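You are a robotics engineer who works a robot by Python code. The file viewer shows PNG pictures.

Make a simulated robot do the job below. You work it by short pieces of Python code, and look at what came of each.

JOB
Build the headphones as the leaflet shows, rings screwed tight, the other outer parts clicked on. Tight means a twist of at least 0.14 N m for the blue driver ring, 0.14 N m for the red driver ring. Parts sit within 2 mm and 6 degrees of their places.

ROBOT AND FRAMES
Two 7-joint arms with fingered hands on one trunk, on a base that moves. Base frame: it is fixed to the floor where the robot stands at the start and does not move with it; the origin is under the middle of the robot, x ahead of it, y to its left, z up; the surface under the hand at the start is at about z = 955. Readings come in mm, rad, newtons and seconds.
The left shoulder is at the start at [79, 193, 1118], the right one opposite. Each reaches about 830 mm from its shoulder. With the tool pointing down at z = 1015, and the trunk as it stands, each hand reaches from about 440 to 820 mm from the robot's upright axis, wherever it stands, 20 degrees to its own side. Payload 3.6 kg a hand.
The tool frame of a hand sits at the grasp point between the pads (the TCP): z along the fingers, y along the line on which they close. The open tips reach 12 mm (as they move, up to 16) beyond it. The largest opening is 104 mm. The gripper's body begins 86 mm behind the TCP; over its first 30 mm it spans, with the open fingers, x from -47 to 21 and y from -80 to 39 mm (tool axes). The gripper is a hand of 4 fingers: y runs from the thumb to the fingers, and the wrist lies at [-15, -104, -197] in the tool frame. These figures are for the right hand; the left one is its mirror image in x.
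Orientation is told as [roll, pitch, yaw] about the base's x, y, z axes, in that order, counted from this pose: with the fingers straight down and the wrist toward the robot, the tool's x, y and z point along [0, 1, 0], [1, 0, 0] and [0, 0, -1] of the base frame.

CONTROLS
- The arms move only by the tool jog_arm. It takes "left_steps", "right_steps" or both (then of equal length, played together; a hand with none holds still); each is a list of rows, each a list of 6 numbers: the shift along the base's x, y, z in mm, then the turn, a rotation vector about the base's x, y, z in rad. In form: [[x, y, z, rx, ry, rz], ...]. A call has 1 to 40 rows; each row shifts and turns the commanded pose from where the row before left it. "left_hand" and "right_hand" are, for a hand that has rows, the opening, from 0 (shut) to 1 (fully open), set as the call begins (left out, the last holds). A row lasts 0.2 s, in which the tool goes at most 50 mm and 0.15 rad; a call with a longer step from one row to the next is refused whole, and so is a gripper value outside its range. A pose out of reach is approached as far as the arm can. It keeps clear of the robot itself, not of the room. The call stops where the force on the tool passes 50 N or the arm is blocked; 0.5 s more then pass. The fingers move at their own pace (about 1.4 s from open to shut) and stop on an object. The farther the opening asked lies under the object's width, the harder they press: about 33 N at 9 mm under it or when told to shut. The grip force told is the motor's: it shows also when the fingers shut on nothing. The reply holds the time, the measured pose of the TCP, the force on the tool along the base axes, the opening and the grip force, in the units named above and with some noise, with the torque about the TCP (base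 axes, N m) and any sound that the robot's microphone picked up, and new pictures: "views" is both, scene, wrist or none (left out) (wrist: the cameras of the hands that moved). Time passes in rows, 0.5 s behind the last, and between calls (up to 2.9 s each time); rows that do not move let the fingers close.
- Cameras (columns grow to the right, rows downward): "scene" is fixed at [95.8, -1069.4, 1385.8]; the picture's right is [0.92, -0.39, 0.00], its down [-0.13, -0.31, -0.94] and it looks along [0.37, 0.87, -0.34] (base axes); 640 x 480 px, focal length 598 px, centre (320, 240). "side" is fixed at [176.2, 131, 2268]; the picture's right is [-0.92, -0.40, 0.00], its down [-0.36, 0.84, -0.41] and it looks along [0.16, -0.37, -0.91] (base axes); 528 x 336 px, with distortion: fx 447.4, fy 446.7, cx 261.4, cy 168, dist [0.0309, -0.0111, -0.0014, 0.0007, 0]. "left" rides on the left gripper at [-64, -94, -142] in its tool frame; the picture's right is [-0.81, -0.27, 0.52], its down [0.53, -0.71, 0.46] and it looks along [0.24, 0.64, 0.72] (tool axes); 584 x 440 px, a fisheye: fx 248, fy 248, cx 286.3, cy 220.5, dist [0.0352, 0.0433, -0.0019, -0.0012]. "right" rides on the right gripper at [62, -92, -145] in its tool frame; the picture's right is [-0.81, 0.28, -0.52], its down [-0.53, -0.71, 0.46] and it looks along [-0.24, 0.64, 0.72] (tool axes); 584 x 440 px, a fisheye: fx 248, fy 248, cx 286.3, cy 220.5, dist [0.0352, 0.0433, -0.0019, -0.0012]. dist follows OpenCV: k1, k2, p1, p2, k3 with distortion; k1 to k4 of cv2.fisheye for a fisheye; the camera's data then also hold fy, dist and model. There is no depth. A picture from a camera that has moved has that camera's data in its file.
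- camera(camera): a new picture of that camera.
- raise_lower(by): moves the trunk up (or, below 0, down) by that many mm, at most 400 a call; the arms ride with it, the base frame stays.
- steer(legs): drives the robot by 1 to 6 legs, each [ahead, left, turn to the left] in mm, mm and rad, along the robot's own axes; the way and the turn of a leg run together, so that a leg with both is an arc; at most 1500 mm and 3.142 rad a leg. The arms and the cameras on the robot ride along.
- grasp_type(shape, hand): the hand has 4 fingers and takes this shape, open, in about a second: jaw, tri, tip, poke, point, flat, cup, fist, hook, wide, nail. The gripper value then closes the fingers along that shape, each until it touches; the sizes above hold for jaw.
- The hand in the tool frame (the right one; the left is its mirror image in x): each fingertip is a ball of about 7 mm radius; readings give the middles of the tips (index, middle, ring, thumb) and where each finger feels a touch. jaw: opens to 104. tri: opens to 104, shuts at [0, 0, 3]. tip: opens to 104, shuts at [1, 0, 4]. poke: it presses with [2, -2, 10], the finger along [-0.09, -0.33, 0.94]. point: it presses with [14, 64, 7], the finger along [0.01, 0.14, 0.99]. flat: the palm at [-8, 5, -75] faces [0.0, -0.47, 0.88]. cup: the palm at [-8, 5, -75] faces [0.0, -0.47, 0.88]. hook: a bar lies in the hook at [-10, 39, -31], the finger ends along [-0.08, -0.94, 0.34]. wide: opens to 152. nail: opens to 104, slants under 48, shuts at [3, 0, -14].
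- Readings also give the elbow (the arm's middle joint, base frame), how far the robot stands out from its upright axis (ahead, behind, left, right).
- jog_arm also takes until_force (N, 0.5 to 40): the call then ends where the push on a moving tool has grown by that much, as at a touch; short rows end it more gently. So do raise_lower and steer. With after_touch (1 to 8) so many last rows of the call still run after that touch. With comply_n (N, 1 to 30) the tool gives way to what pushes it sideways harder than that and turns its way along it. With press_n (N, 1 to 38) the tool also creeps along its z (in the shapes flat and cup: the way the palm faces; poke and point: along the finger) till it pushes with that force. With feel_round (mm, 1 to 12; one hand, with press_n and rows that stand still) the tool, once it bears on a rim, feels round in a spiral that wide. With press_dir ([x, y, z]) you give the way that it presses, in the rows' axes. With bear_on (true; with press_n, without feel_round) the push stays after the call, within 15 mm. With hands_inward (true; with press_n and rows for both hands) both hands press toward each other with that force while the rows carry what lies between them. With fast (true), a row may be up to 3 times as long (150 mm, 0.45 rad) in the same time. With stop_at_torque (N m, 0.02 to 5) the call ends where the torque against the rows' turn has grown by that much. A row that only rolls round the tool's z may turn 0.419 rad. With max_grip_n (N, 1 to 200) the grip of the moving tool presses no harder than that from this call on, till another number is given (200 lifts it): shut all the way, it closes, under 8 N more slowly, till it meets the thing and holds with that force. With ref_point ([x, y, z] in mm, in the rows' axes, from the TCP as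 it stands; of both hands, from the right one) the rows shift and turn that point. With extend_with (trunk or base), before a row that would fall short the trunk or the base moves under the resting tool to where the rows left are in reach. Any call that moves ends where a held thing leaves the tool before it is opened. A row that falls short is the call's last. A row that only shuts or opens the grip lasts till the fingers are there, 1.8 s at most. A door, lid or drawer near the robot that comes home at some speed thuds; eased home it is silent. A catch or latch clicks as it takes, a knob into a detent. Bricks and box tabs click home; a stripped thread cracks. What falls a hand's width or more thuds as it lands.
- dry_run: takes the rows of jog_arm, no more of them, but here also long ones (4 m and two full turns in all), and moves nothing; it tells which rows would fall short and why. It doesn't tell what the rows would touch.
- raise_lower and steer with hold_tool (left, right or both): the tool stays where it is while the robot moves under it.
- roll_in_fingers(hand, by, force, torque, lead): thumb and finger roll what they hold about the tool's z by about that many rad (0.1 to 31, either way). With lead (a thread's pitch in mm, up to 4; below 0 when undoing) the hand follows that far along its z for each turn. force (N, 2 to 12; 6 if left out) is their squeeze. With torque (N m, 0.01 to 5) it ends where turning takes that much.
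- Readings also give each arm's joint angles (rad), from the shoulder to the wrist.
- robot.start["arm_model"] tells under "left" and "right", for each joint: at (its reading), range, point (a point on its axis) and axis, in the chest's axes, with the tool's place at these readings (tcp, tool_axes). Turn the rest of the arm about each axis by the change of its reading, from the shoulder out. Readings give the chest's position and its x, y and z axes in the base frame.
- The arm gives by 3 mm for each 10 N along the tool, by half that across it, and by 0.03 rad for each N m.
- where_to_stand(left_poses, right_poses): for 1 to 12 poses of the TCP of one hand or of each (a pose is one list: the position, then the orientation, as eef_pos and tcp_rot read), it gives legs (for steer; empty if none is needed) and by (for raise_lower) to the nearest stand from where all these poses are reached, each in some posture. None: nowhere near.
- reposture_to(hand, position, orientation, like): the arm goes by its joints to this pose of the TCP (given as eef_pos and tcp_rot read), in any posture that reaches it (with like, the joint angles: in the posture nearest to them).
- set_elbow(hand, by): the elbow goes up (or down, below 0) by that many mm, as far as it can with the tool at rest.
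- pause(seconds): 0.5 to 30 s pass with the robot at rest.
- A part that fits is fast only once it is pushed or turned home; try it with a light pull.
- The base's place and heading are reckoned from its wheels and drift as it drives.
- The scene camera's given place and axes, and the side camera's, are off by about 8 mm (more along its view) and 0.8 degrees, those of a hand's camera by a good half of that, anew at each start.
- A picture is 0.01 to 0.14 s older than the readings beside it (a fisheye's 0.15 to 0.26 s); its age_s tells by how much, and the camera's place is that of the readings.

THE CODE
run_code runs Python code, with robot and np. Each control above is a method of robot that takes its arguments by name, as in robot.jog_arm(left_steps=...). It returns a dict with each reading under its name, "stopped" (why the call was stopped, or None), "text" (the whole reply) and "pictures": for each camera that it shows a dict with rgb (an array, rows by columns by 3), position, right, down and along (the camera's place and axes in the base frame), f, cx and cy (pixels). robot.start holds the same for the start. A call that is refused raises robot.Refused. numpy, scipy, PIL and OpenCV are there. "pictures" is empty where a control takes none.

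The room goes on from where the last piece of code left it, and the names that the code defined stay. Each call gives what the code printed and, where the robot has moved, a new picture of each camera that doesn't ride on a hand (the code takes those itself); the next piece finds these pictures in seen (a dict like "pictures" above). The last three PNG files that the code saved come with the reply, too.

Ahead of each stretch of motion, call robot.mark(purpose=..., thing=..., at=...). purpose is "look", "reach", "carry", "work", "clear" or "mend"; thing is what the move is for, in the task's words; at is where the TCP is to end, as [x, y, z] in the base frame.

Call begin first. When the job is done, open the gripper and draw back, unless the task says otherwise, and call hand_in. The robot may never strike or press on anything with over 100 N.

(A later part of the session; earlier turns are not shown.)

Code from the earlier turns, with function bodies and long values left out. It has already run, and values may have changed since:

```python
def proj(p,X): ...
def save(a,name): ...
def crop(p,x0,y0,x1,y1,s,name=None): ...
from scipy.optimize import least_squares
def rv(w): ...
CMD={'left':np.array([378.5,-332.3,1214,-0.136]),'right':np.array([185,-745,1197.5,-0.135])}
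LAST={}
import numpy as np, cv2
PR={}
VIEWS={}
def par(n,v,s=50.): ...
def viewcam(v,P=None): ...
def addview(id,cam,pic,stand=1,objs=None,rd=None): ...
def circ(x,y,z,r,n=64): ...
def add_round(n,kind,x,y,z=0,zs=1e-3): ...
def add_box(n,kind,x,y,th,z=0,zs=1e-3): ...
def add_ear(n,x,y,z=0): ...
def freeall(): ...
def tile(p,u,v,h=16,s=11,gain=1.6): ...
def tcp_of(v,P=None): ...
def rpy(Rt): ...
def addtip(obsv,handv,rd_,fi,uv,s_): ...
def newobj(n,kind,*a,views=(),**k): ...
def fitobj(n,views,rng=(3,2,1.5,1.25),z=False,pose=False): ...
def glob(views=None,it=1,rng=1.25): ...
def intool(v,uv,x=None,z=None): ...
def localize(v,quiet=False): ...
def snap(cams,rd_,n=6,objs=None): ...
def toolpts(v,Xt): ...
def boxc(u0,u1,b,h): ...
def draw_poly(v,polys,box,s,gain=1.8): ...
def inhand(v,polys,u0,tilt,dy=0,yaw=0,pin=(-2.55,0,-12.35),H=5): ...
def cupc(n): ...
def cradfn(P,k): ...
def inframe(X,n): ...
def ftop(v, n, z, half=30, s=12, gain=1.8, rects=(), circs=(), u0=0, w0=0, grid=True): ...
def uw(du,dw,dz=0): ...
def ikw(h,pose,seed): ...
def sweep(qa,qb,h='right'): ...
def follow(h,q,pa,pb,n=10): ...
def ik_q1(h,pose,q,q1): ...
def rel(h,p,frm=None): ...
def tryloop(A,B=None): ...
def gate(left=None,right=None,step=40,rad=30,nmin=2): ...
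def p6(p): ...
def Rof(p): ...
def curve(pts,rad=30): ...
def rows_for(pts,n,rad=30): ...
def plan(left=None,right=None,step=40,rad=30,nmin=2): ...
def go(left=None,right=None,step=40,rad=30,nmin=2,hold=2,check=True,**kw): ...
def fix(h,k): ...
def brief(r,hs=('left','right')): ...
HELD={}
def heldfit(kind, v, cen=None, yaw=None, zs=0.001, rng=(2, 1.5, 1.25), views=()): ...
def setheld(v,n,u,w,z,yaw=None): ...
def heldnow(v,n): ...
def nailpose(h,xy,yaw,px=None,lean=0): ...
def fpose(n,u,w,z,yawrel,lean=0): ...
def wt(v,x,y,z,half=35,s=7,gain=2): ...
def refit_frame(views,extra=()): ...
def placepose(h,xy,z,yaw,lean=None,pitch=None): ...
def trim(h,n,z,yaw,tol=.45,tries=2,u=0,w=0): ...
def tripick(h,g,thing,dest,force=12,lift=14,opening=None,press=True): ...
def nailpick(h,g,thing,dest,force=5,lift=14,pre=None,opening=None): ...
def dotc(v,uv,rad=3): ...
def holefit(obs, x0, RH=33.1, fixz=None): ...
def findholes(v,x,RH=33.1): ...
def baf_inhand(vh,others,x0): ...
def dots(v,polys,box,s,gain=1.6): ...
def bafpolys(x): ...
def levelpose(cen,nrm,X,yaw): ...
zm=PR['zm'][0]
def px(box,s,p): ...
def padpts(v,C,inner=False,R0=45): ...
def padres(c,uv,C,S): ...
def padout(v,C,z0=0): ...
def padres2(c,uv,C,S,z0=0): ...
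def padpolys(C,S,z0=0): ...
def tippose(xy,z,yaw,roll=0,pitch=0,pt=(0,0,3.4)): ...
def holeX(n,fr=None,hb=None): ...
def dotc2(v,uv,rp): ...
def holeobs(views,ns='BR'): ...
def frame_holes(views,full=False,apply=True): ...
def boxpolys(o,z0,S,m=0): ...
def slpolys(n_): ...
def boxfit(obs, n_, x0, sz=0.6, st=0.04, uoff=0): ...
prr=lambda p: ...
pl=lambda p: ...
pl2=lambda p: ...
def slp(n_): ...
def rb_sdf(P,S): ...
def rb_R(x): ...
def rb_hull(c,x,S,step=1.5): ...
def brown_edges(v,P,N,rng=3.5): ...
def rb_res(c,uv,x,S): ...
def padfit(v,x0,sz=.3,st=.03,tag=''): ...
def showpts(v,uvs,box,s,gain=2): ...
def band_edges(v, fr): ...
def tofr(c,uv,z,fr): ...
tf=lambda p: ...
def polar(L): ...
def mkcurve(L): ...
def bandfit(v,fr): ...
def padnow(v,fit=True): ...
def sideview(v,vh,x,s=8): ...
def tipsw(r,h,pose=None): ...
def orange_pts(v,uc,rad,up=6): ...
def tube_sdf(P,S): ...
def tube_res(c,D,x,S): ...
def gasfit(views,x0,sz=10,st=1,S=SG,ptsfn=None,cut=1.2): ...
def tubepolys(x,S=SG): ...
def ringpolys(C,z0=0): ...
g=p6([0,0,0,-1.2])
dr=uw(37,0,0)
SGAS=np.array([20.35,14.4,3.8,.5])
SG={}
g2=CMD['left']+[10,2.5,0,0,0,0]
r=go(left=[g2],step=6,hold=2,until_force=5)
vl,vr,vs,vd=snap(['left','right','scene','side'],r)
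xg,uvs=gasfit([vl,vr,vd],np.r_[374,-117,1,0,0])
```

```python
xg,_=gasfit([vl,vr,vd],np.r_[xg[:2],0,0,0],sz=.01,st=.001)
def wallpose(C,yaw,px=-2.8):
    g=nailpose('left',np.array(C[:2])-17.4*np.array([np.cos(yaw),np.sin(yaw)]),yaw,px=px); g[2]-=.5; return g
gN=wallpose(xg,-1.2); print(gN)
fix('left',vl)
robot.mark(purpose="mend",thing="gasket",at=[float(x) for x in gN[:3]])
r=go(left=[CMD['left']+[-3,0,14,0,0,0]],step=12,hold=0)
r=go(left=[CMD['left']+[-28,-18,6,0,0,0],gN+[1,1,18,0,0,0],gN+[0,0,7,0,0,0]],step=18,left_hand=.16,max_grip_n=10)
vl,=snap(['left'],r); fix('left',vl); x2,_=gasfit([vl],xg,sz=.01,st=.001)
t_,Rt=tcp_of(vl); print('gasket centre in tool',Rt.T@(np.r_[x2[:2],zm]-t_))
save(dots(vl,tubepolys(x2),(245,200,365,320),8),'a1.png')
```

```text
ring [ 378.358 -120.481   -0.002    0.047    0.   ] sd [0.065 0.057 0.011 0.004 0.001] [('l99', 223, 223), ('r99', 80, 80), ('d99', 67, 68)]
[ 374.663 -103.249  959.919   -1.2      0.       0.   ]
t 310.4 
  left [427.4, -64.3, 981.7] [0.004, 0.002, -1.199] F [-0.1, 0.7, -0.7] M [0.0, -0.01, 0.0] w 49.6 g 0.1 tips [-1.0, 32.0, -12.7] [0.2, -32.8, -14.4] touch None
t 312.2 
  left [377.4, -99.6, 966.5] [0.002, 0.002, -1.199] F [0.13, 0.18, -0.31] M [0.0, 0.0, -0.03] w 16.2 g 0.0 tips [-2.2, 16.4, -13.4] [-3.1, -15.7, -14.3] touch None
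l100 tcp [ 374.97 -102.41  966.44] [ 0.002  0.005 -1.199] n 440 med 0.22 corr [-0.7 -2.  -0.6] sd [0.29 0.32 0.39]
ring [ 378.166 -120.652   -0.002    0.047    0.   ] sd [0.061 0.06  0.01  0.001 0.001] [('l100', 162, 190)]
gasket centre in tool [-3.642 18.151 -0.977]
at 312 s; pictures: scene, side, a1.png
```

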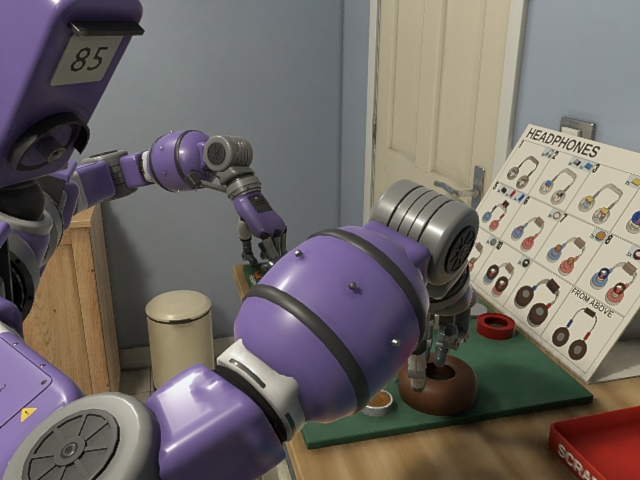

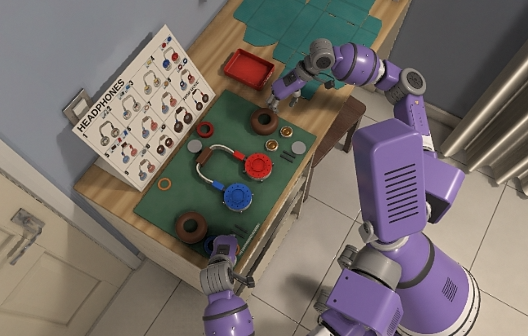

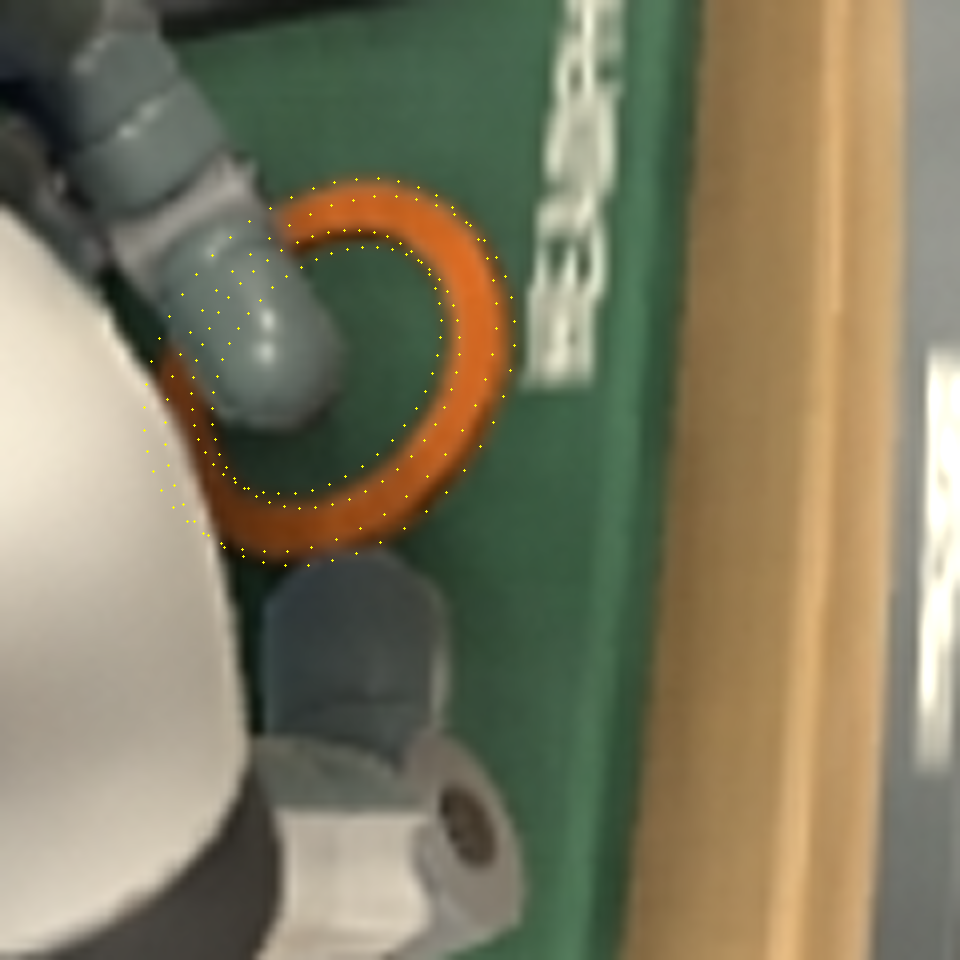

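```python
gN=wallpose(x2,-1.2)
r,ok=nailpick('left',gN,'gasket',np.r_[cupc('R'),zm+26],force=5,lift=12); LAST['r']=r
vl,vr=snap(['left','right'],r); t_,Rt=tcp_of(vl)
X=t_+Rt@[-3,17.4,-7]; x3,uvs=gasfit([vl,vr],np.r_[X[:2],X[2]-zm,0,0],sz=2)
print('centre in tool',Rt.T@(np.r_[x3[:2],zm+x3[2]]-t_),'normal in tool',Rt.T@rv([x3[3],x3[4],0])[:,2])
save(dots(vl,tubepolys(x3),(245,200,365,320),8),'a1.png'); save(dots(vr,tubepolys(x3),(115,0,185,60),14),'a2.png')
```

```text
t 312.9 
  left [375.8, -102.4, 962.1] [0.002, 0.002, -1.199] F [-0.7, 0.4, 0.7] M [-0.01, 0.03, -0.01] w 17.0 g 0.1 tips [-2.2, 16.4, -13.4] [-2.8, -16.2, -15.7] touch None
t 313.9 
  left [377.0, -102.3, 959.1] [0.002, 0.0, -1.199] F [0.16, -0.36, 1.5] M [-0.05, 0.0, 0.03] w 17.8 g 0.0 tips [-3.2, 16.2, -14.3] [-1.6, -17.4, -15.0] touch [[-5.8, 16.0, -7.2], None, None, None]
t 315.0 
  left [377.2, -103.3, 960.1] [0.002, 0.0, -1.199] F [0.84, -1.66, 3.44] M [-0.04, 0.04, 0.01] w 1.1 g 0.5 tips [-4.0, 5.9, -12.5] [-3.0, -8.0, -15.1] touch [[-5.3, 9.7, -6.0], None, None, [-3.2, -3.6, -7.5]]
t 316.0 
  left [378.0, -102.2, 971.2] [0.002, 0.002, -1.199] F [-0.25, -0.13, 0.47] M [0.0, -0.01, 0.0] w 0.2 g 2.7 tips [-4.0, 5.9, -12.5] [-3.0, -8.0, -15.1] touch [[-2.2, 1.0, -8.3], None, None, [-2.9, -4.4, -7.7]]
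l101 tcp [ 375.08 -104.42  969.93] [ 0.002  0.004 -1.199] n 445 med 0.22 corr [-1.3 -2.7 -0.7] sd [0.29 0.31 0.4 ]
r101 tcp [ 415.49 -590.95 1040.2 ] [-0.    -0.042  0.748] n 767 med 0.23 corr [ 1.4 -0.4  0.3] sd [0.08 0.09 0.16]
ring [ 378.662 -118.425    8.845    0.133   -0.014] sd [0.099 0.101 0.156 0.008 0.006] [('l101', 100, 118), ('r101', 57, 57)]
centre in tool [-1.745 14.324 -6.293] normal in tool [-0.059  0.114 -0.992]
at 316 s; pictures: scene, side, a1.png, a2.png
```

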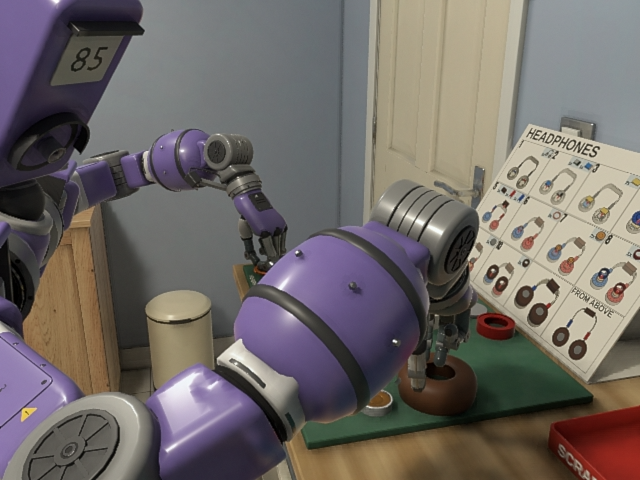

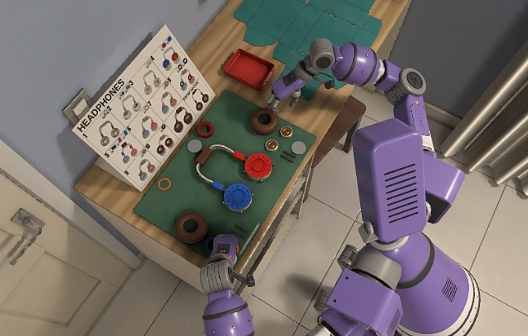

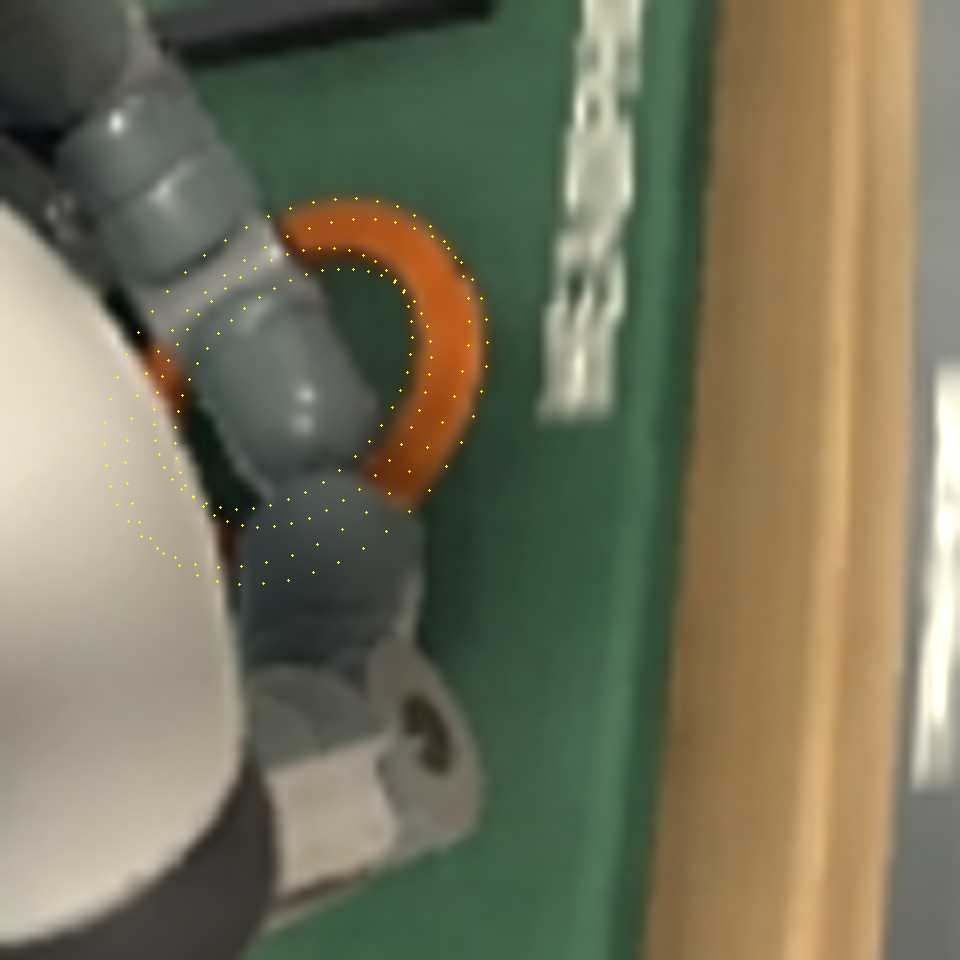

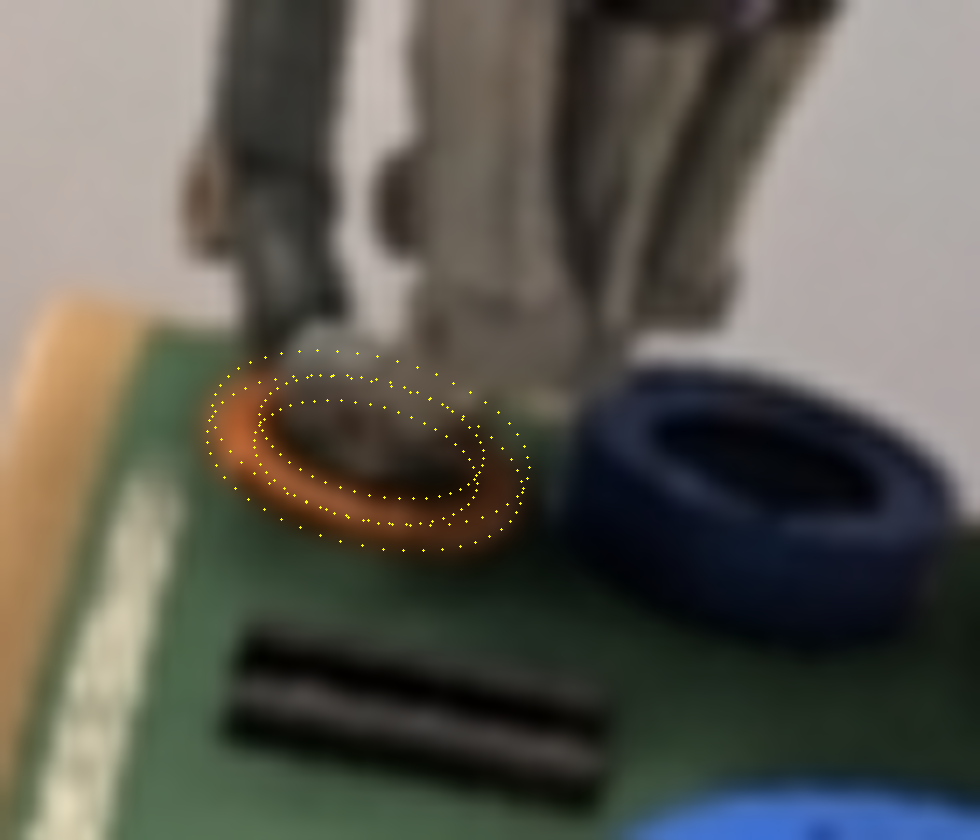

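```python
cG=np.array([-2.2,15.0,-6.3]); nG=np.array([-.03,.11,-.993]); HELD['left']=dict(cen=cG,yaw=None)
fix('left',vl); CMD['left'][:2]+=[.3,.8]
PR['frame']=np.array([422.1,-327.65,-.138])
g=placepose('left',cupc('R'),39,-1.15); print(g)
wl=[CMD['left']+[1,-8,22,0,0,0],CMD['left']+[12,-80,42,.01,0,0],g+[-6,45,14,0,0,0],g+[0,4,5,0,0,0],g]
robot.mark(purpose="carry",thing="gasket",at=[float(x) for x in g[:3]])
r=go(left=wl,step=24)
vl,vr=snap(['left','right'],r); frame_holes([vl]); t_,Rt=tcp_of(vl)
crop(vl['pic'],200,170,420,380,5,'a_left.png'); save(np.clip(crop(vr['pic'],140,70,240,170,9)*1.6,0,255).astype(np.uint8),'a1.png')
```

```text
[ 409.715 -372.579 1000.019   -1.15     0.       0.   ]
t 319.9 
  left [410.7, -371.5, 1002.4] [-0.001, -0.003, -1.156] F [0.22, 0.05, -0.24] M [0.01, -0.01, 0.0] w 0.2 g 3.0 tips [-4.0, 5.9, -12.5] [-3.0, -8.0, -15.1] touch [[-2.2, 1.3, -7.6], None, None, [-1.7, -3.9, -8.0]]
l102 tcp [ 410.17 -371.67 1002.2 ] [-0.001  0.001 -1.157] n 321 med 0.17 corr [ 0.2  0.6 -0.6] sd [0.18 0.23 0.26]
r102 tcp [ 415.59 -590.95 1040.01] [-0.001 -0.042  0.749] n 735 med 0.24 corr [ 1.6 -0.5  0.1] sd [0.08 0.09 0.16]
frame [ 422.248 -327.325   -0.136]  {'l102B': 8, 'l102R': 5} med px 0.05
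at 320 s; pictures: scene, side, a_left.png, a1.png
```

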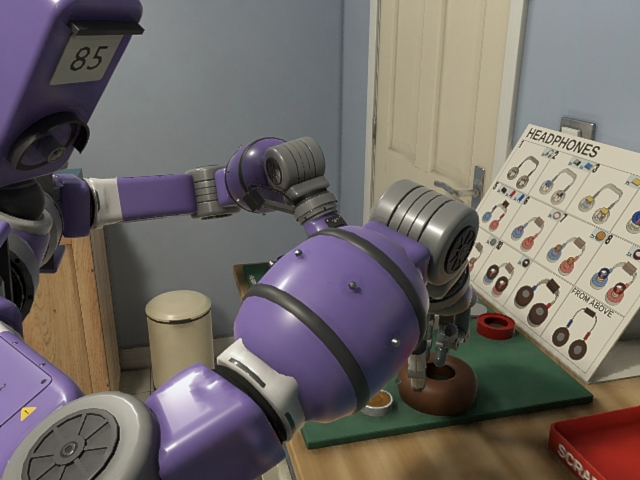

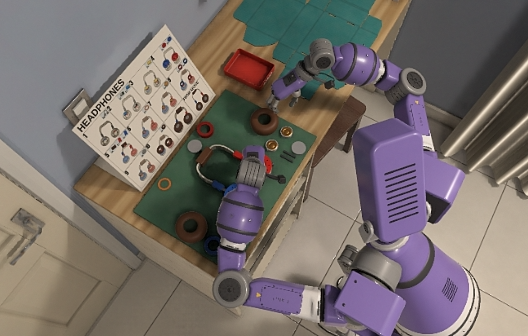

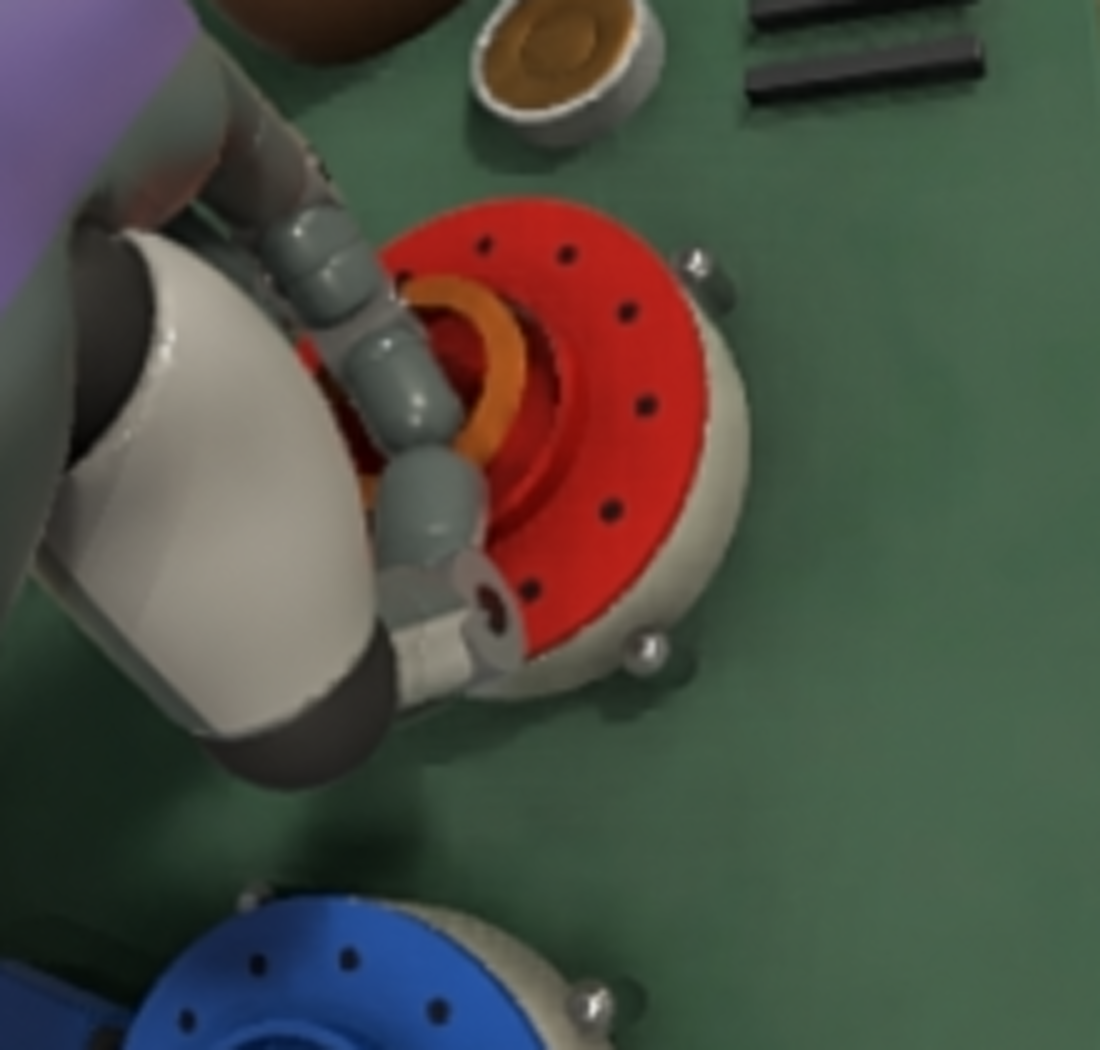

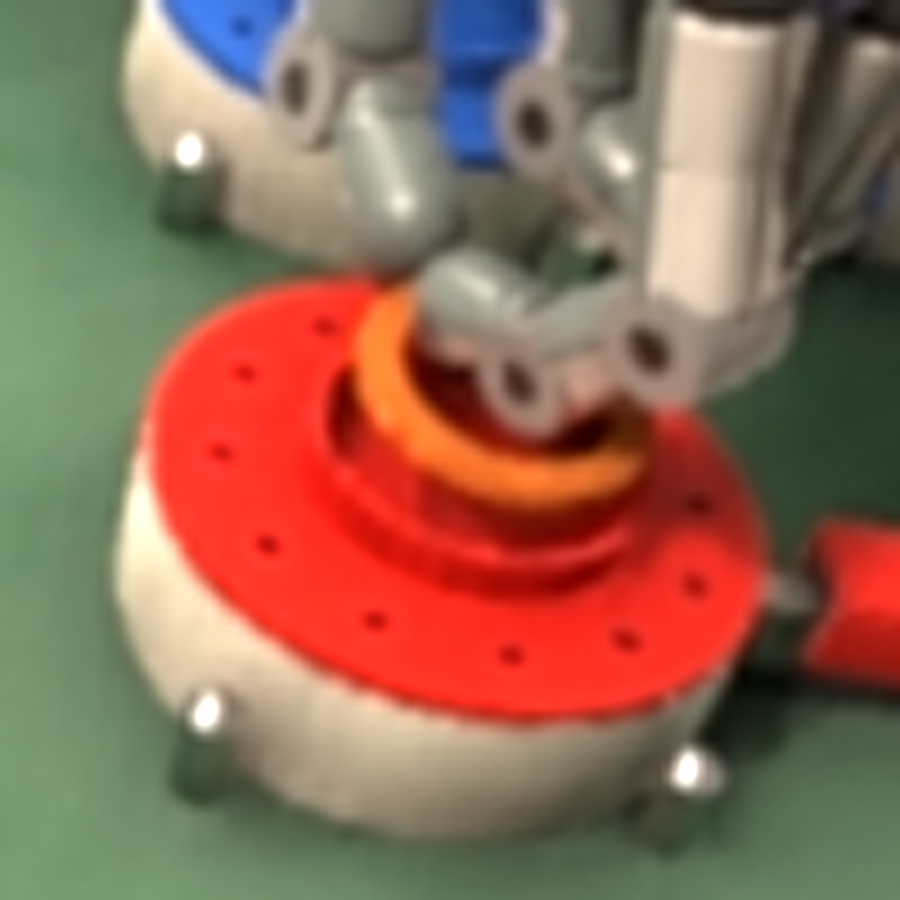

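```python
def align_holes(v,ns='BR'):
    k='n_'+v['id']; p0=PR[k].copy()
    for it in range(2):
        obs=holeobs([v],ns)
        if len(obs)<3: print('few holes'); return
        X=np.array([holeX(n)[i] for _,n,i,q in obs]); Q=np.array([o[3] for o in obs])
        def f(p): PR[k]=p; return np.r_[(proj(viewcam(v),X)-Q).ravel()/.15,(p-p0)/[1,1,.3,.001,.001,.002]]
        s=least_squares(f,PR[k].copy(),loss='soft_l1',x_scale=[1,1,1,.003,.003,.003]); PR[k]=s.x
    print(v['id'],'aligned on',len(obs),'holes, shift',(PR[k]-p0)[:3].round(2))
def orange2(v,uc,rad,up=6):
    x0,y0=max(0,int(uc[0]-rad)),max(0,int(uc[1]-rad)); im=v['pic']['rgb'][y0:int(uc[1]+rad),x0:int(uc[0]+rad)].astype(np.float32)
    big=cv2.resize(im,None,fx=up,fy=up,interpolation=cv2.INTER_CUBIC); R_,G_,B_=big[...,0],big[...,1],big[...,2]
    h=(G_-B_)/(R_+10); org=(h>.2)&(R_>1.35*G_)&(R_>45)
    if org.sum()<50: return np.zeros((0,2))
    loc_=cv2.dilate(np.where(org,G_-B_,0).astype(np.float32),np.ones((4*up+1,4*up+1),np.uint8))
    m=((G_-B_>.5*loc_)&(loc_>12)&(R_>1.2*G_)).astype(np.uint8)
    n_,lab=cv2.connectedComponents(m); keep=[k for k in range(1,n_) if (org&(lab==k)).sum()>30*up]; m=np.isin(lab,keep).astype(np.uint8)
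    cs,_=cv2.findContours(m,cv2.RETR_LIST,cv2.CHAIN_APPROX_NONE); P=np.vstack([c[::up,0] for c in cs if len(c)>4*up]).astype(float)
    return (P+.5)/up-.5+[x0,y0]
def gasnow(vl,others,n,ns=None,sz=1.):
    for v in [vl]+others: align_holes(v,ns or n)
    t_,Rt=tcp_of(vl); X=t_+Rt@HELD['left']['cen']; nn=Rt@nG
    x,uvs=gasfit([vl]+others,np.r_[X[:2],X[2]-zm,-nn[1],nn[0]],sz=sz,ptsfn=orange2,S=SGAS,cut=.9)
    nn=rv([x[3],x[4],0])[:,2]; X=np.r_[x[:2],zm+x[2]]; yw=rpy(Rt)[2]; e=x[:2]-cupc(n)
    print('in tool',(Rt.T@(X-t_)).round(2),(Rt.T@nn).round(3),'| offset along x,y tool',round(e@[-np.sin(yw),np.cos(yw)],2),round(e@[np.cos(yw),np.sin(yw)],2),'z',round(x[2],2),'base',e.round(2))
    return x,uvs
x3,uvs=gasnow(vl,[vr],'R')
bossp=lambda n:[circ(*cupc(n),zm+32.7,R_,48)[0] for R_ in(21,23.3)]
def ov(v,x,uv,n,box,s,gain=1.8):
    c=viewcam(v); return showpts(v,[proj(c,np.vstack(tubepolys(x,SGAS))),uv,proj(c,np.vstack(bossp(n)))],box,s,gain)
save(ov(vl,x3,uvs[0],'R',(250,210,330,295),11),'a1.png'); save(ov(vr,x3,uvs[1],'R',(165,90,225,145),16),'a2.png')
```

```text
l102 aligned on 5 holes, shift [-0.01  0.07  0.12]
r102 aligned on 8 holes, shift [-0.49 -0.51 -0.01]
ring [ 414.816 -386.117   39.518    0.089    0.019] sd [0.091 0.073 0.186 0.01  0.008] [('l102', 97, 127), ('r102', 93, 104)]
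in tool [-1.58 15.14 -4.53] [-0.019  0.088 -0.996] | offset along x,y tool 0.96 -0.39 z 39.52 base [0.72 0.74]
at 320 s; pictures: a1.png, a2.png
```

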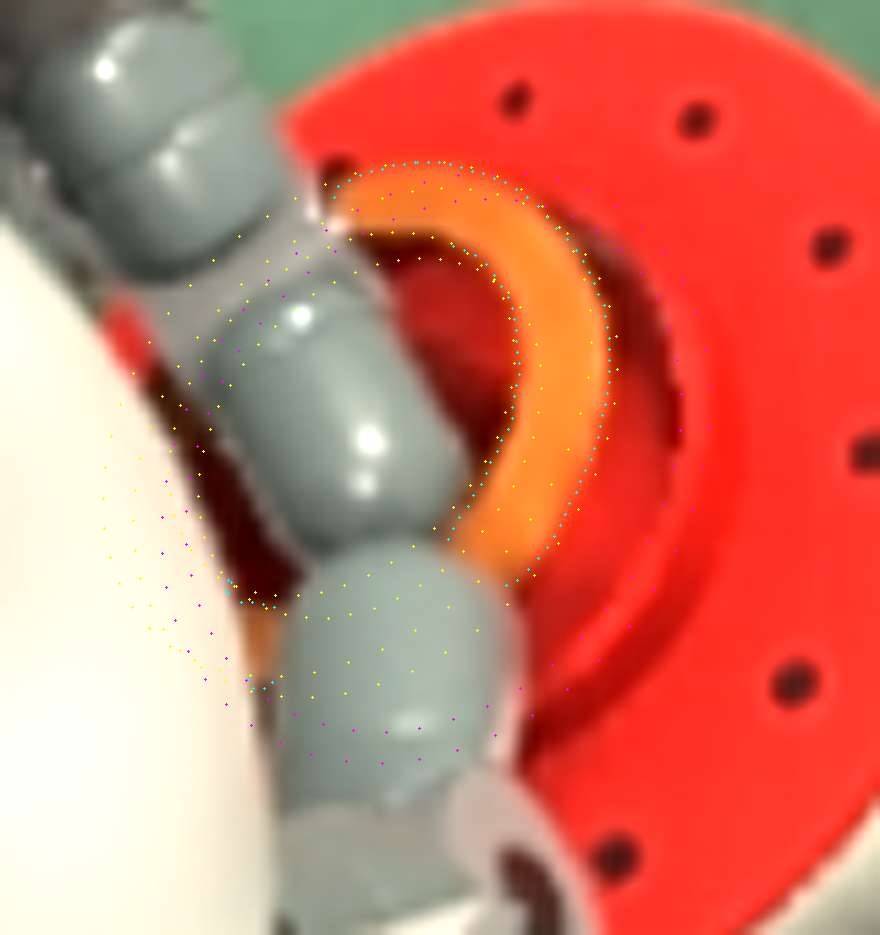

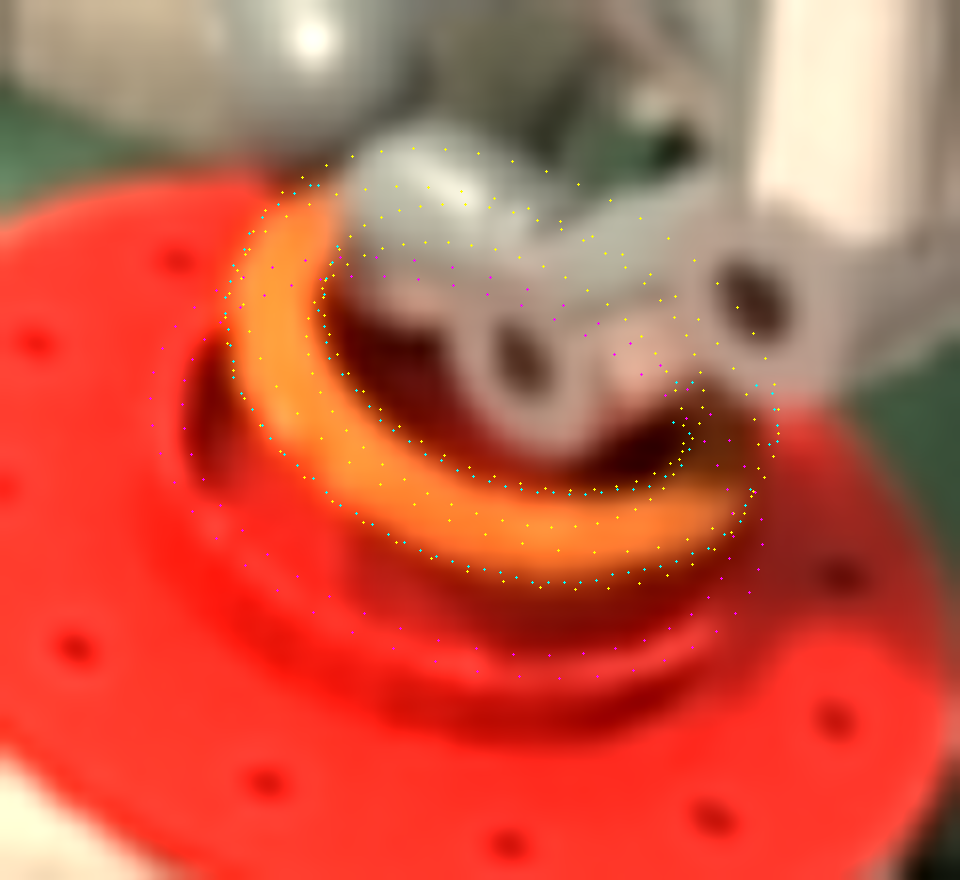

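```python
t_,Rt=tcp_of(vl); HELD['left']['cen']=Rt.T@(np.r_[x3[:2],zm+x3[2]]-t_); nG=Rt.T@rv([x3[3],x3[4],0])[:,2]
e=x3[:2]-cupc('R')
r=robot.jog_arm(left_steps=[[float(-e[0]),float(-e[1]),-4,0,0,0],[0]*6,[0]*6]); brief(r,['left'])
vl,vr=snap(['left','right'],r); x3,uvs=gasnow(vl,[vr],'R',sz=.3); e=x3[:2]-cupc('R')
if np.linalg.norm(e)<.9:
    dn=x3[2]-30.2
    r=robot.jog_arm(left_steps=[[float(-e[0]*.8),float(-e[1]*.8),-1,0,0,0]]+[[0,0,float(-(dn-1)/3),0,0,0]]*3+[[0]*6]*2,until_force=2); brief(r,['left'])
    vl,vr=snap(['left','right'],r); x3,uvs=gasnow(vl,[vr],'R',sz=.5)
save(ov(vl,x3,uvs[0],'R',(250,210,330,295),11),'a1.png'); save(ov(vr,x3,uvs[1],'R',(165,90,225,145),16),'a2.png')
```

```text
t 320.6 
  left [410.8, -371.2, 997.5] [-0.001, -0.003, -1.155] F [-0.27, 0.17, 0.18] M [-0.01, 0.03, -0.01] w 0.2 g 2.8 tips [-4.0, 5.9, -12.5] [-3.0, -8.0, -15.1] touch [[-2.3, 1.3, -8.1], None, None, [-2.1, -3.8, -7.7]]
l103 tcp [ 409.97 -372.91  997.02] [ 0.     0.    -1.155] n 289 med 0.17 corr [-0.8 -0.4 -0.3] sd [0.19 0.25 0.32]
r103 tcp [ 415.5  -590.88 1039.94] [-0.001 -0.042  0.749] n 739 med 0.22 corr [ 1.5 -0.3  0.2] sd [0.08 0.09 0.16]
l103 aligned on 5 holes, shift [0.21 0.84 0.22]
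r103 aligned on 7 holes, shift [-0.96 -0.57  0.23]
ring [ 414.75  -386.202   34.589    0.055    0.022] sd [0.075 0.066 0.133 0.007 0.009] [('l103', 93, 123), ('r103', 91, 101)]
in tool [-1.54 14.73 -4.67] [-0.002  0.059 -0.998] | offset along x,y tool 0.87 -0.34 z 34.59 base [0.66 0.66]
at 321 s; pictures: scene, side, a1.png, a2.png
```

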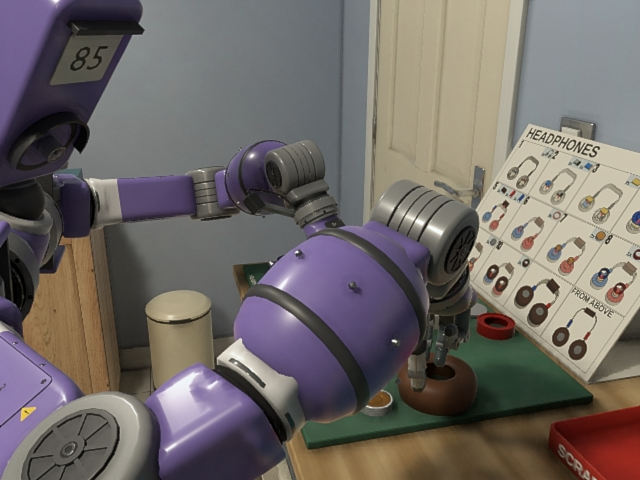

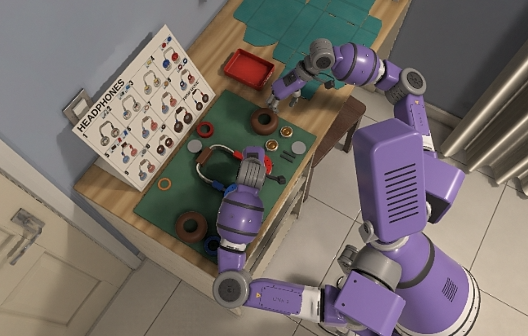

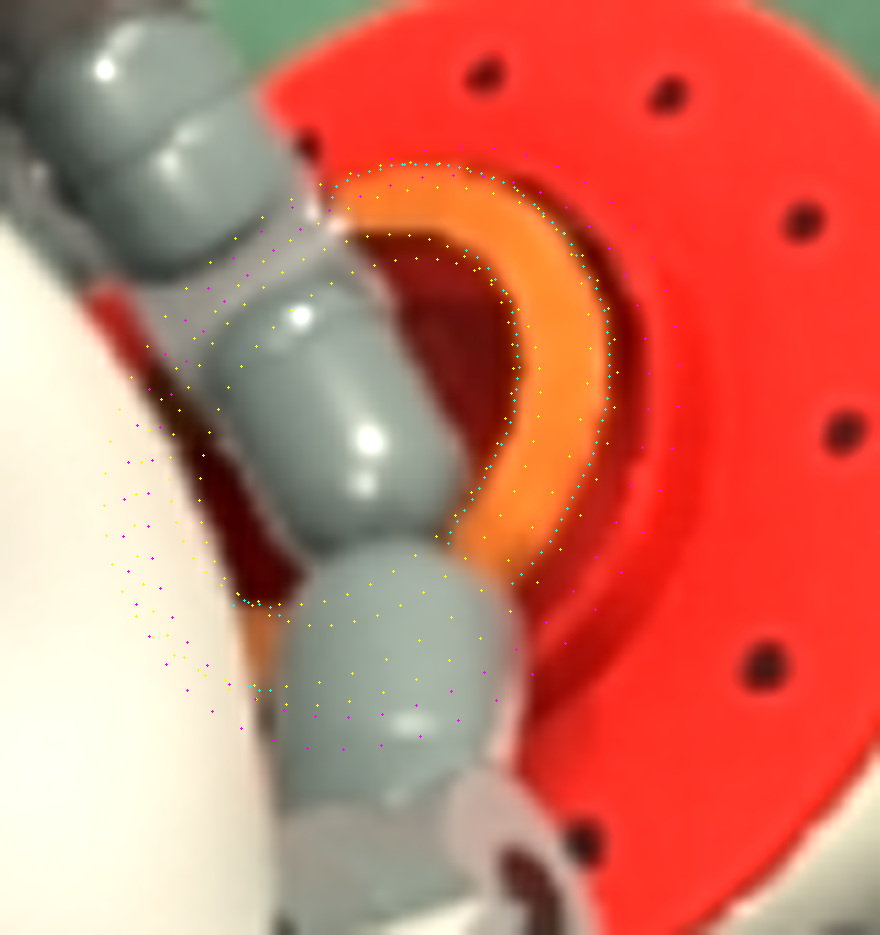

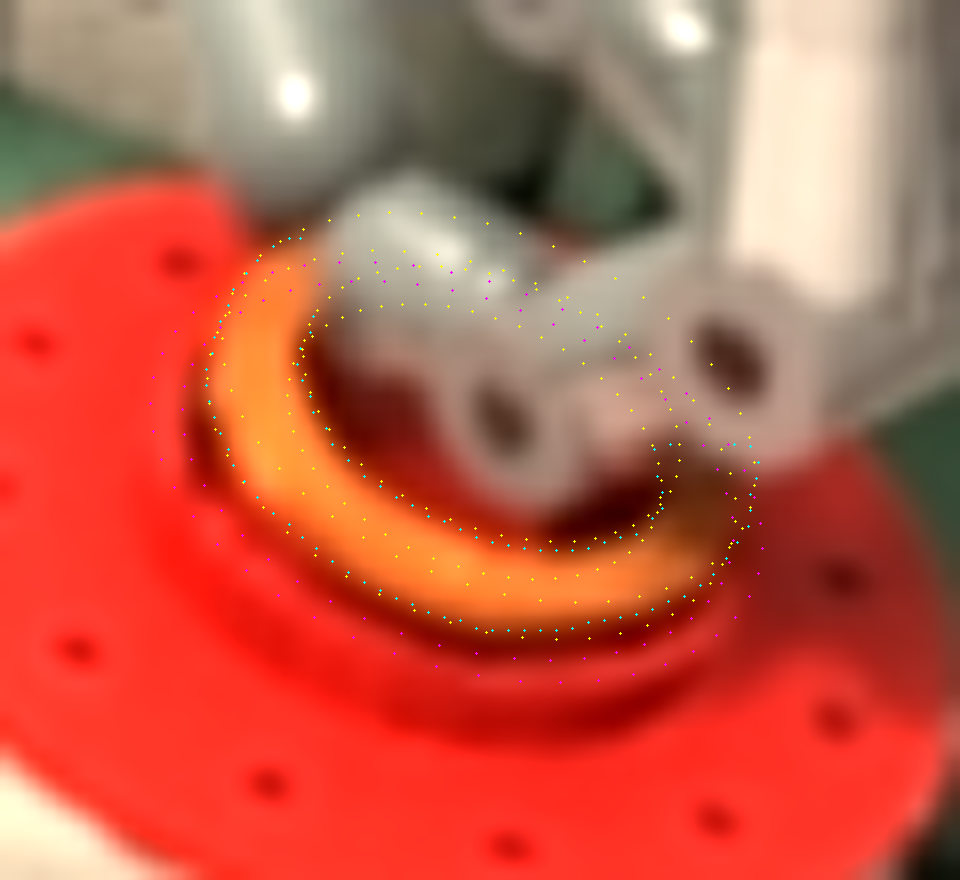

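```python
r=robot.jog_arm(left_steps=[[-.6,-.6,-.3,0,0,0],[0]*6,[0]*6]); brief(r,['left'])
vl,vr=snap(['left','right'],r); x3,uvs=gasnow(vl,[vr],'R',sz=.3); e=x3[:2]-cupc('R')
if np.linalg.norm(e)<.6:
    dn=x3[2]-30.4
    r=robot.jog_arm(left_steps=[[0,0,float(-dn/3),0,0,0]]*3+[[0]*6]*2,until_force=2); brief(r,['left'])
    vl,vr=snap(['left','right'],r); x3,uvs=gasnow(vl,[vr],'R',sz=.5)
save(ov(vl,x3,uvs[0],'R',(250,210,330,295),11),'a1.png'); save(ov(vr,x3,uvs[1],'R',(165,90,225,145),16),'a2.png')
```

```text
t 321.3 
  left [411.0, -371.8, 998.4] [-0.001, -0.003, -1.155] F [0.28, 0.31, -0.2] M [0.0, -0.02, -0.02] w 0.2 g 2.8 tips [-4.0, 5.9, -12.5] [-3.0, -8.0, -15.1] touch [[-1.6, 0.6, -8.1], None, None, [-2.5, -4.7, -7.5]]
l104 tcp [ 409.33 -373.67  997.08] [ 0.002  0.002 -1.155] n 294 med 0.18 corr [ 0.8 -0.1 -1.1] sd [0.19 0.25 0.32]
r104 tcp [ 415.54 -590.95 1040.04] [-0.001 -0.042  0.749] n 732 med 0.23 corr [ 1.6 -0.4  0.3] sd [0.08 0.09 0.16]
l104 aligned on 5 holes, shift [0.16 0.98 0.26]
r104 aligned on 7 holes, shift [-0.57 -0.29  0.14]
ring [ 414.299 -387.181   34.263    0.07     0.009] sd [0.079 0.064 0.137 0.007 0.009] [('l104', 93, 122), ('r104', 93, 105)]
in tool [-1.47 15.16 -4.26] [-0.019  0.066 -0.998] | offset along x,y tool 0.06 0.38 z 34.26 base [ 0.2  -0.32]
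t 322.5 
  left [409.2, -371.3, 993.1] [-0.001, -0.003, -1.155] F [-0.17, -0.11, -0.07] M [0.0, -0.02, 0.04] w 0.2 g 2.6 tips [-4.0, 5.9, -12.5] [-3.0, -8.0, -15.1] touch [[-1.8, -0.1, -8.4], None, None, [-1.7, -4.1, -7.7]]
l105 tcp [ 409.2  -372.44  993.45] [-0.001 -0.001 -1.157] n 302 med 0.18 corr [-0.3 -0.1  0.1] sd [0.18 0.25 0.31]
r105 tcp [ 415.56 -590.85 1040.08] [-0.    -0.042  0.749] n 734 med 0.22 corr [ 1.5 -0.3  0.3] sd [0.08 0.09 0.16]
l105 aligned on 5 holes, shift [ 0.03 -0.28  0.03]
r105 aligned on 7 holes, shift [-0.78 -0.63  0.18]
ring [ 413.806 -387.151   30.204    0.051    0.049] sd [0.08  0.07  0.158 0.008 0.01 ] [('l105', 99, 128), ('r105', 92, 101)]
in tool [-1.62 15.04 -4.03] [ 0.024  0.067 -0.997] | offset along x,y tool -0.38 0.15 z 30.2 base [-0.29 -0.29]
at 323 s; pictures: scene, side, a1.png, a2.png
```

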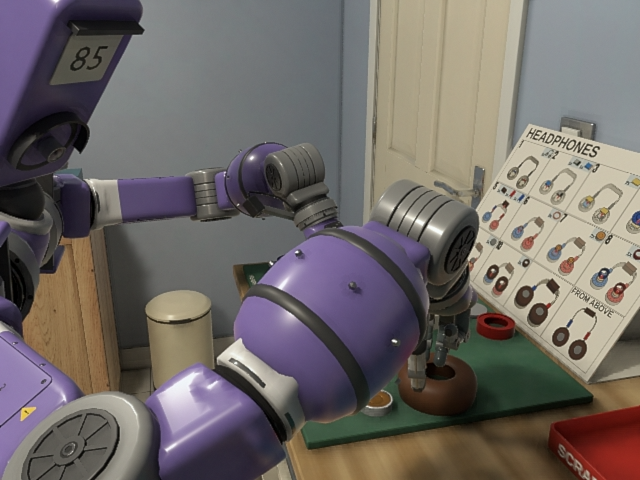

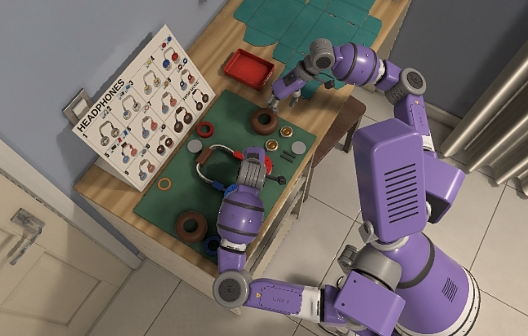

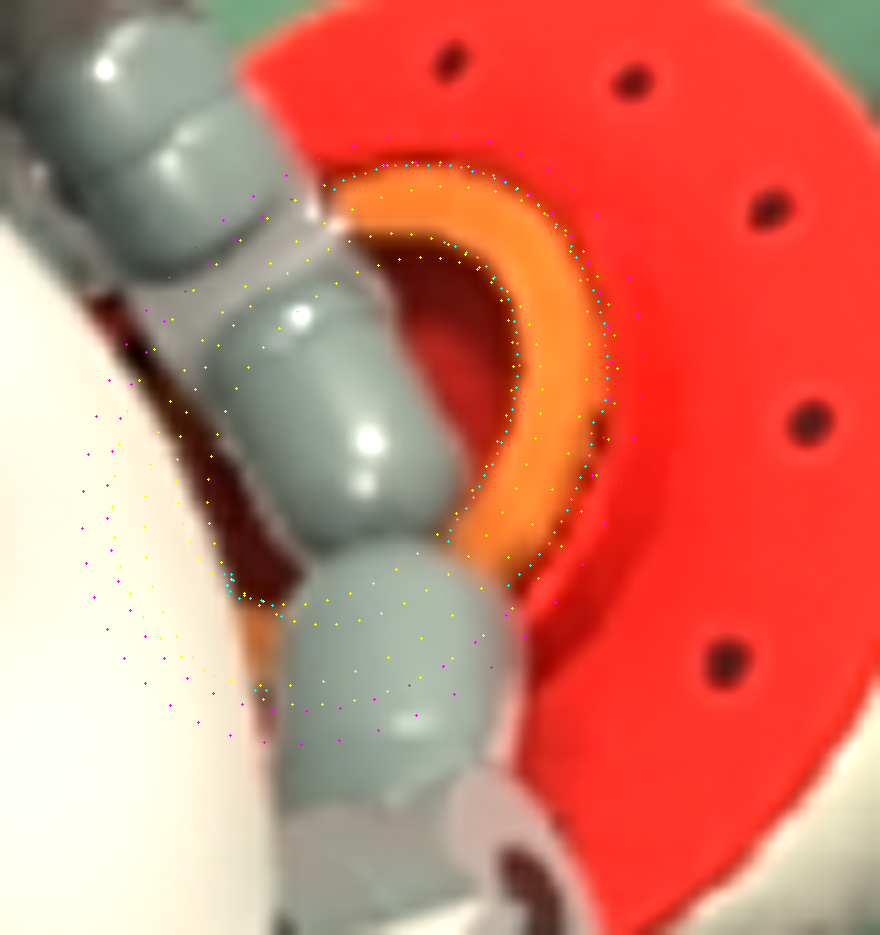

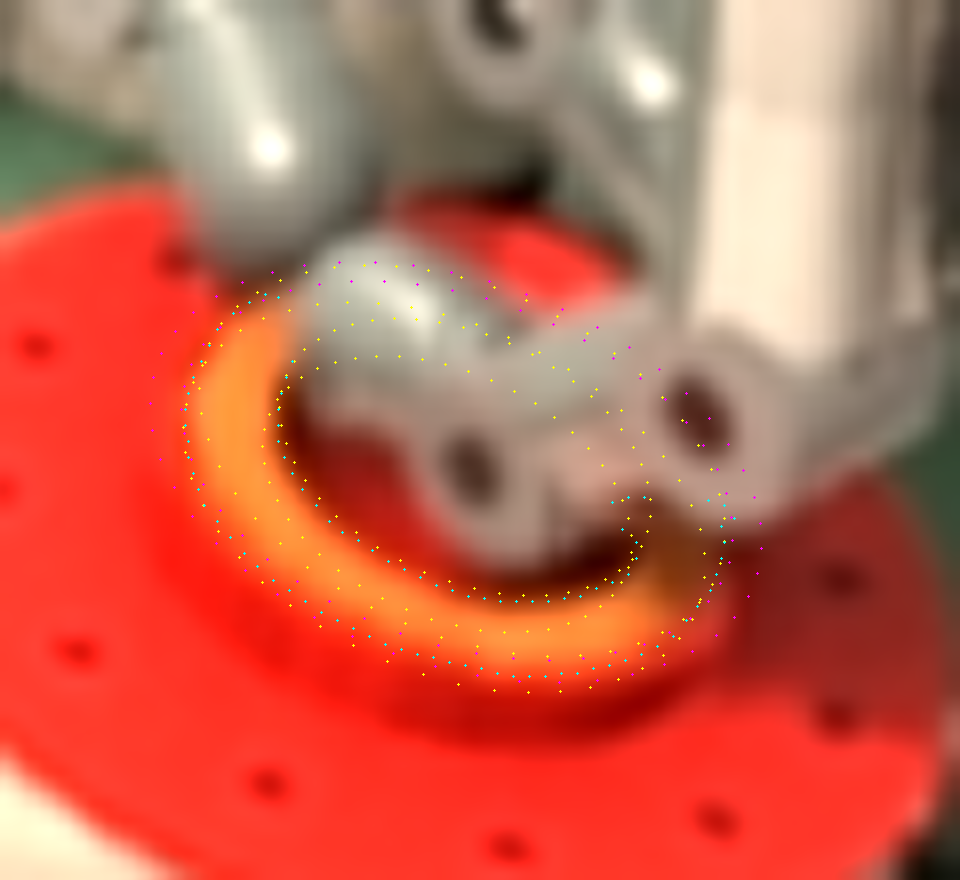

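```python
robot.mark(purpose="clear",thing="gasket",at=[410.,-372.,1015.])
r=robot.jog_arm(left_steps=[[0,0,-.4,0,0,0],[0]*6,[0]*6],left_hand=.1); brief(r,['left'])
fix('left',vl); CMD['left'][2]-=.4; fix('right',vr)
gF=wallpose(PR['o_gasF'],-.8)
wl=[CMD['left']+[1,1,20,0,0,0],p6([480,-325,zm+58,-1.05]),gF+[-25,-15,45,-.03,0,0],gF+[0,0,8,0,0,0]]
fitobj('drv1',[vr,VIEWS['r78'],VIEWS['r67'],vl]); fitobj('drv2',[vr,VIEWS['r75'],VIEWS['r67']])
gD=tippose(PR['o_drv1'][:2],9.0,.65,0,-.05,pt=(0,-1.,3.4))
wr=[p6([413,-560,zm+72,.72,0,-.05]),gD+[1,-12,44,0,0,0],gD+[0,0,24,0,0,0]]
robot.mark(purpose="reach",thing="gasket and driver",at=[float(x) for x in gF[:3]])
r=go(left=wl,right=wr,step=32,left_hand=.16,right_hand=.5,max_grip_n=10)
vl,vr=snap(['left','right'],r); frame_holes([vr])
xR_,uvs=gasfit([vr],np.r_[cupc('R'),26.1,0,0],sz=3,ptsfn=orange2,S=SGAS); print(xR_[:2]-cupc('R'))
x2,_=gasfit([vl],np.r_[PR['o_gasF'],0,0,0],sz=.01,st=1e-4,S=SGAS,ptsfn=orange2); t_,Rt=tcp_of(vl); print('gasket centre in tool',Rt.T@(np.r_[x2[:2],zm]-t_))
crop(vr['pic'],0,0,584,440,2,'a_right.png'); save(dots(vl,tubepolys(x2),(245,200,365,320),8),'a1.png')
```

```text
t 324.3 
  left [410.5, -373.7, 993.2] [-0.001, -0.003, -1.155] F [0.09, 0.31, -0.16] M [0.01, -0.02, 0.0] w 10.5 g 0.0 tips [-3.3, 12.1, -12.8] [-3.3, -12.7, -13.9] touch None
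drv1 [ 405.93  -477.092] z [0.] sd [0.033 0.033] n 257 med 0.13
drv2 [ 381.027 -542.24 ] z [-0.] sd [0.045 0.052] n 158 med 0.22
t 328.1 
  left [654.5, -206.0, 967.0] [0.002, -0.001, -0.801] F [-0.03, 0.09, 0.07] M [-0.02, 0.04, 0.01] w 15.1 g 0.1 tips [-2.9, 14.5, -12.7] [-1.7, -15.7, -15.5] touch None
  right [407.5, -474.7, 1002.9] [0.001, -0.045, 0.649] F [0.02, 0.08, -0.18] M [0.01, -0.03, -0.03] w 50.4 g 0.1 tips [8.6, 32.9, 4.5] [-0.3, -34.9, 2.0] touch None
l106 tcp [ 653.05 -206.13  967.4 ] [ 0.004 -0.001 -0.8  ] n 398 med 0.21 corr [0.5 1.1 0.1] sd [0.1  0.07 0.08]
r106 tcp [ 407.03 -475.51 1002.33] [ 0.004 -0.044  0.65 ] n 459 med 0.22 corr [ 0.2  0.7 -0.7] sd [0.07 0.06 0.1 ]
frame [ 421.897 -327.959   -0.134]  {'r106B': 9, 'r106R': 12} med px 0.21
ring [ 413.381 -388.316   26.252   -0.001    0.005] sd [0.368 0.294 0.45  0.005 0.005] [('r106', 153, 196)]
[-0.498 -0.803]
ring [ 662.637 -220.797   -0.       0.       0.   ] sd [0.058 0.05  0.01  0.    0.   ] [('l106', 161, 195)]
gasket centre in tool [-3.34  17.198  0.079]
at 328 s; pictures: scene, side, a_right.png, a1.png
```

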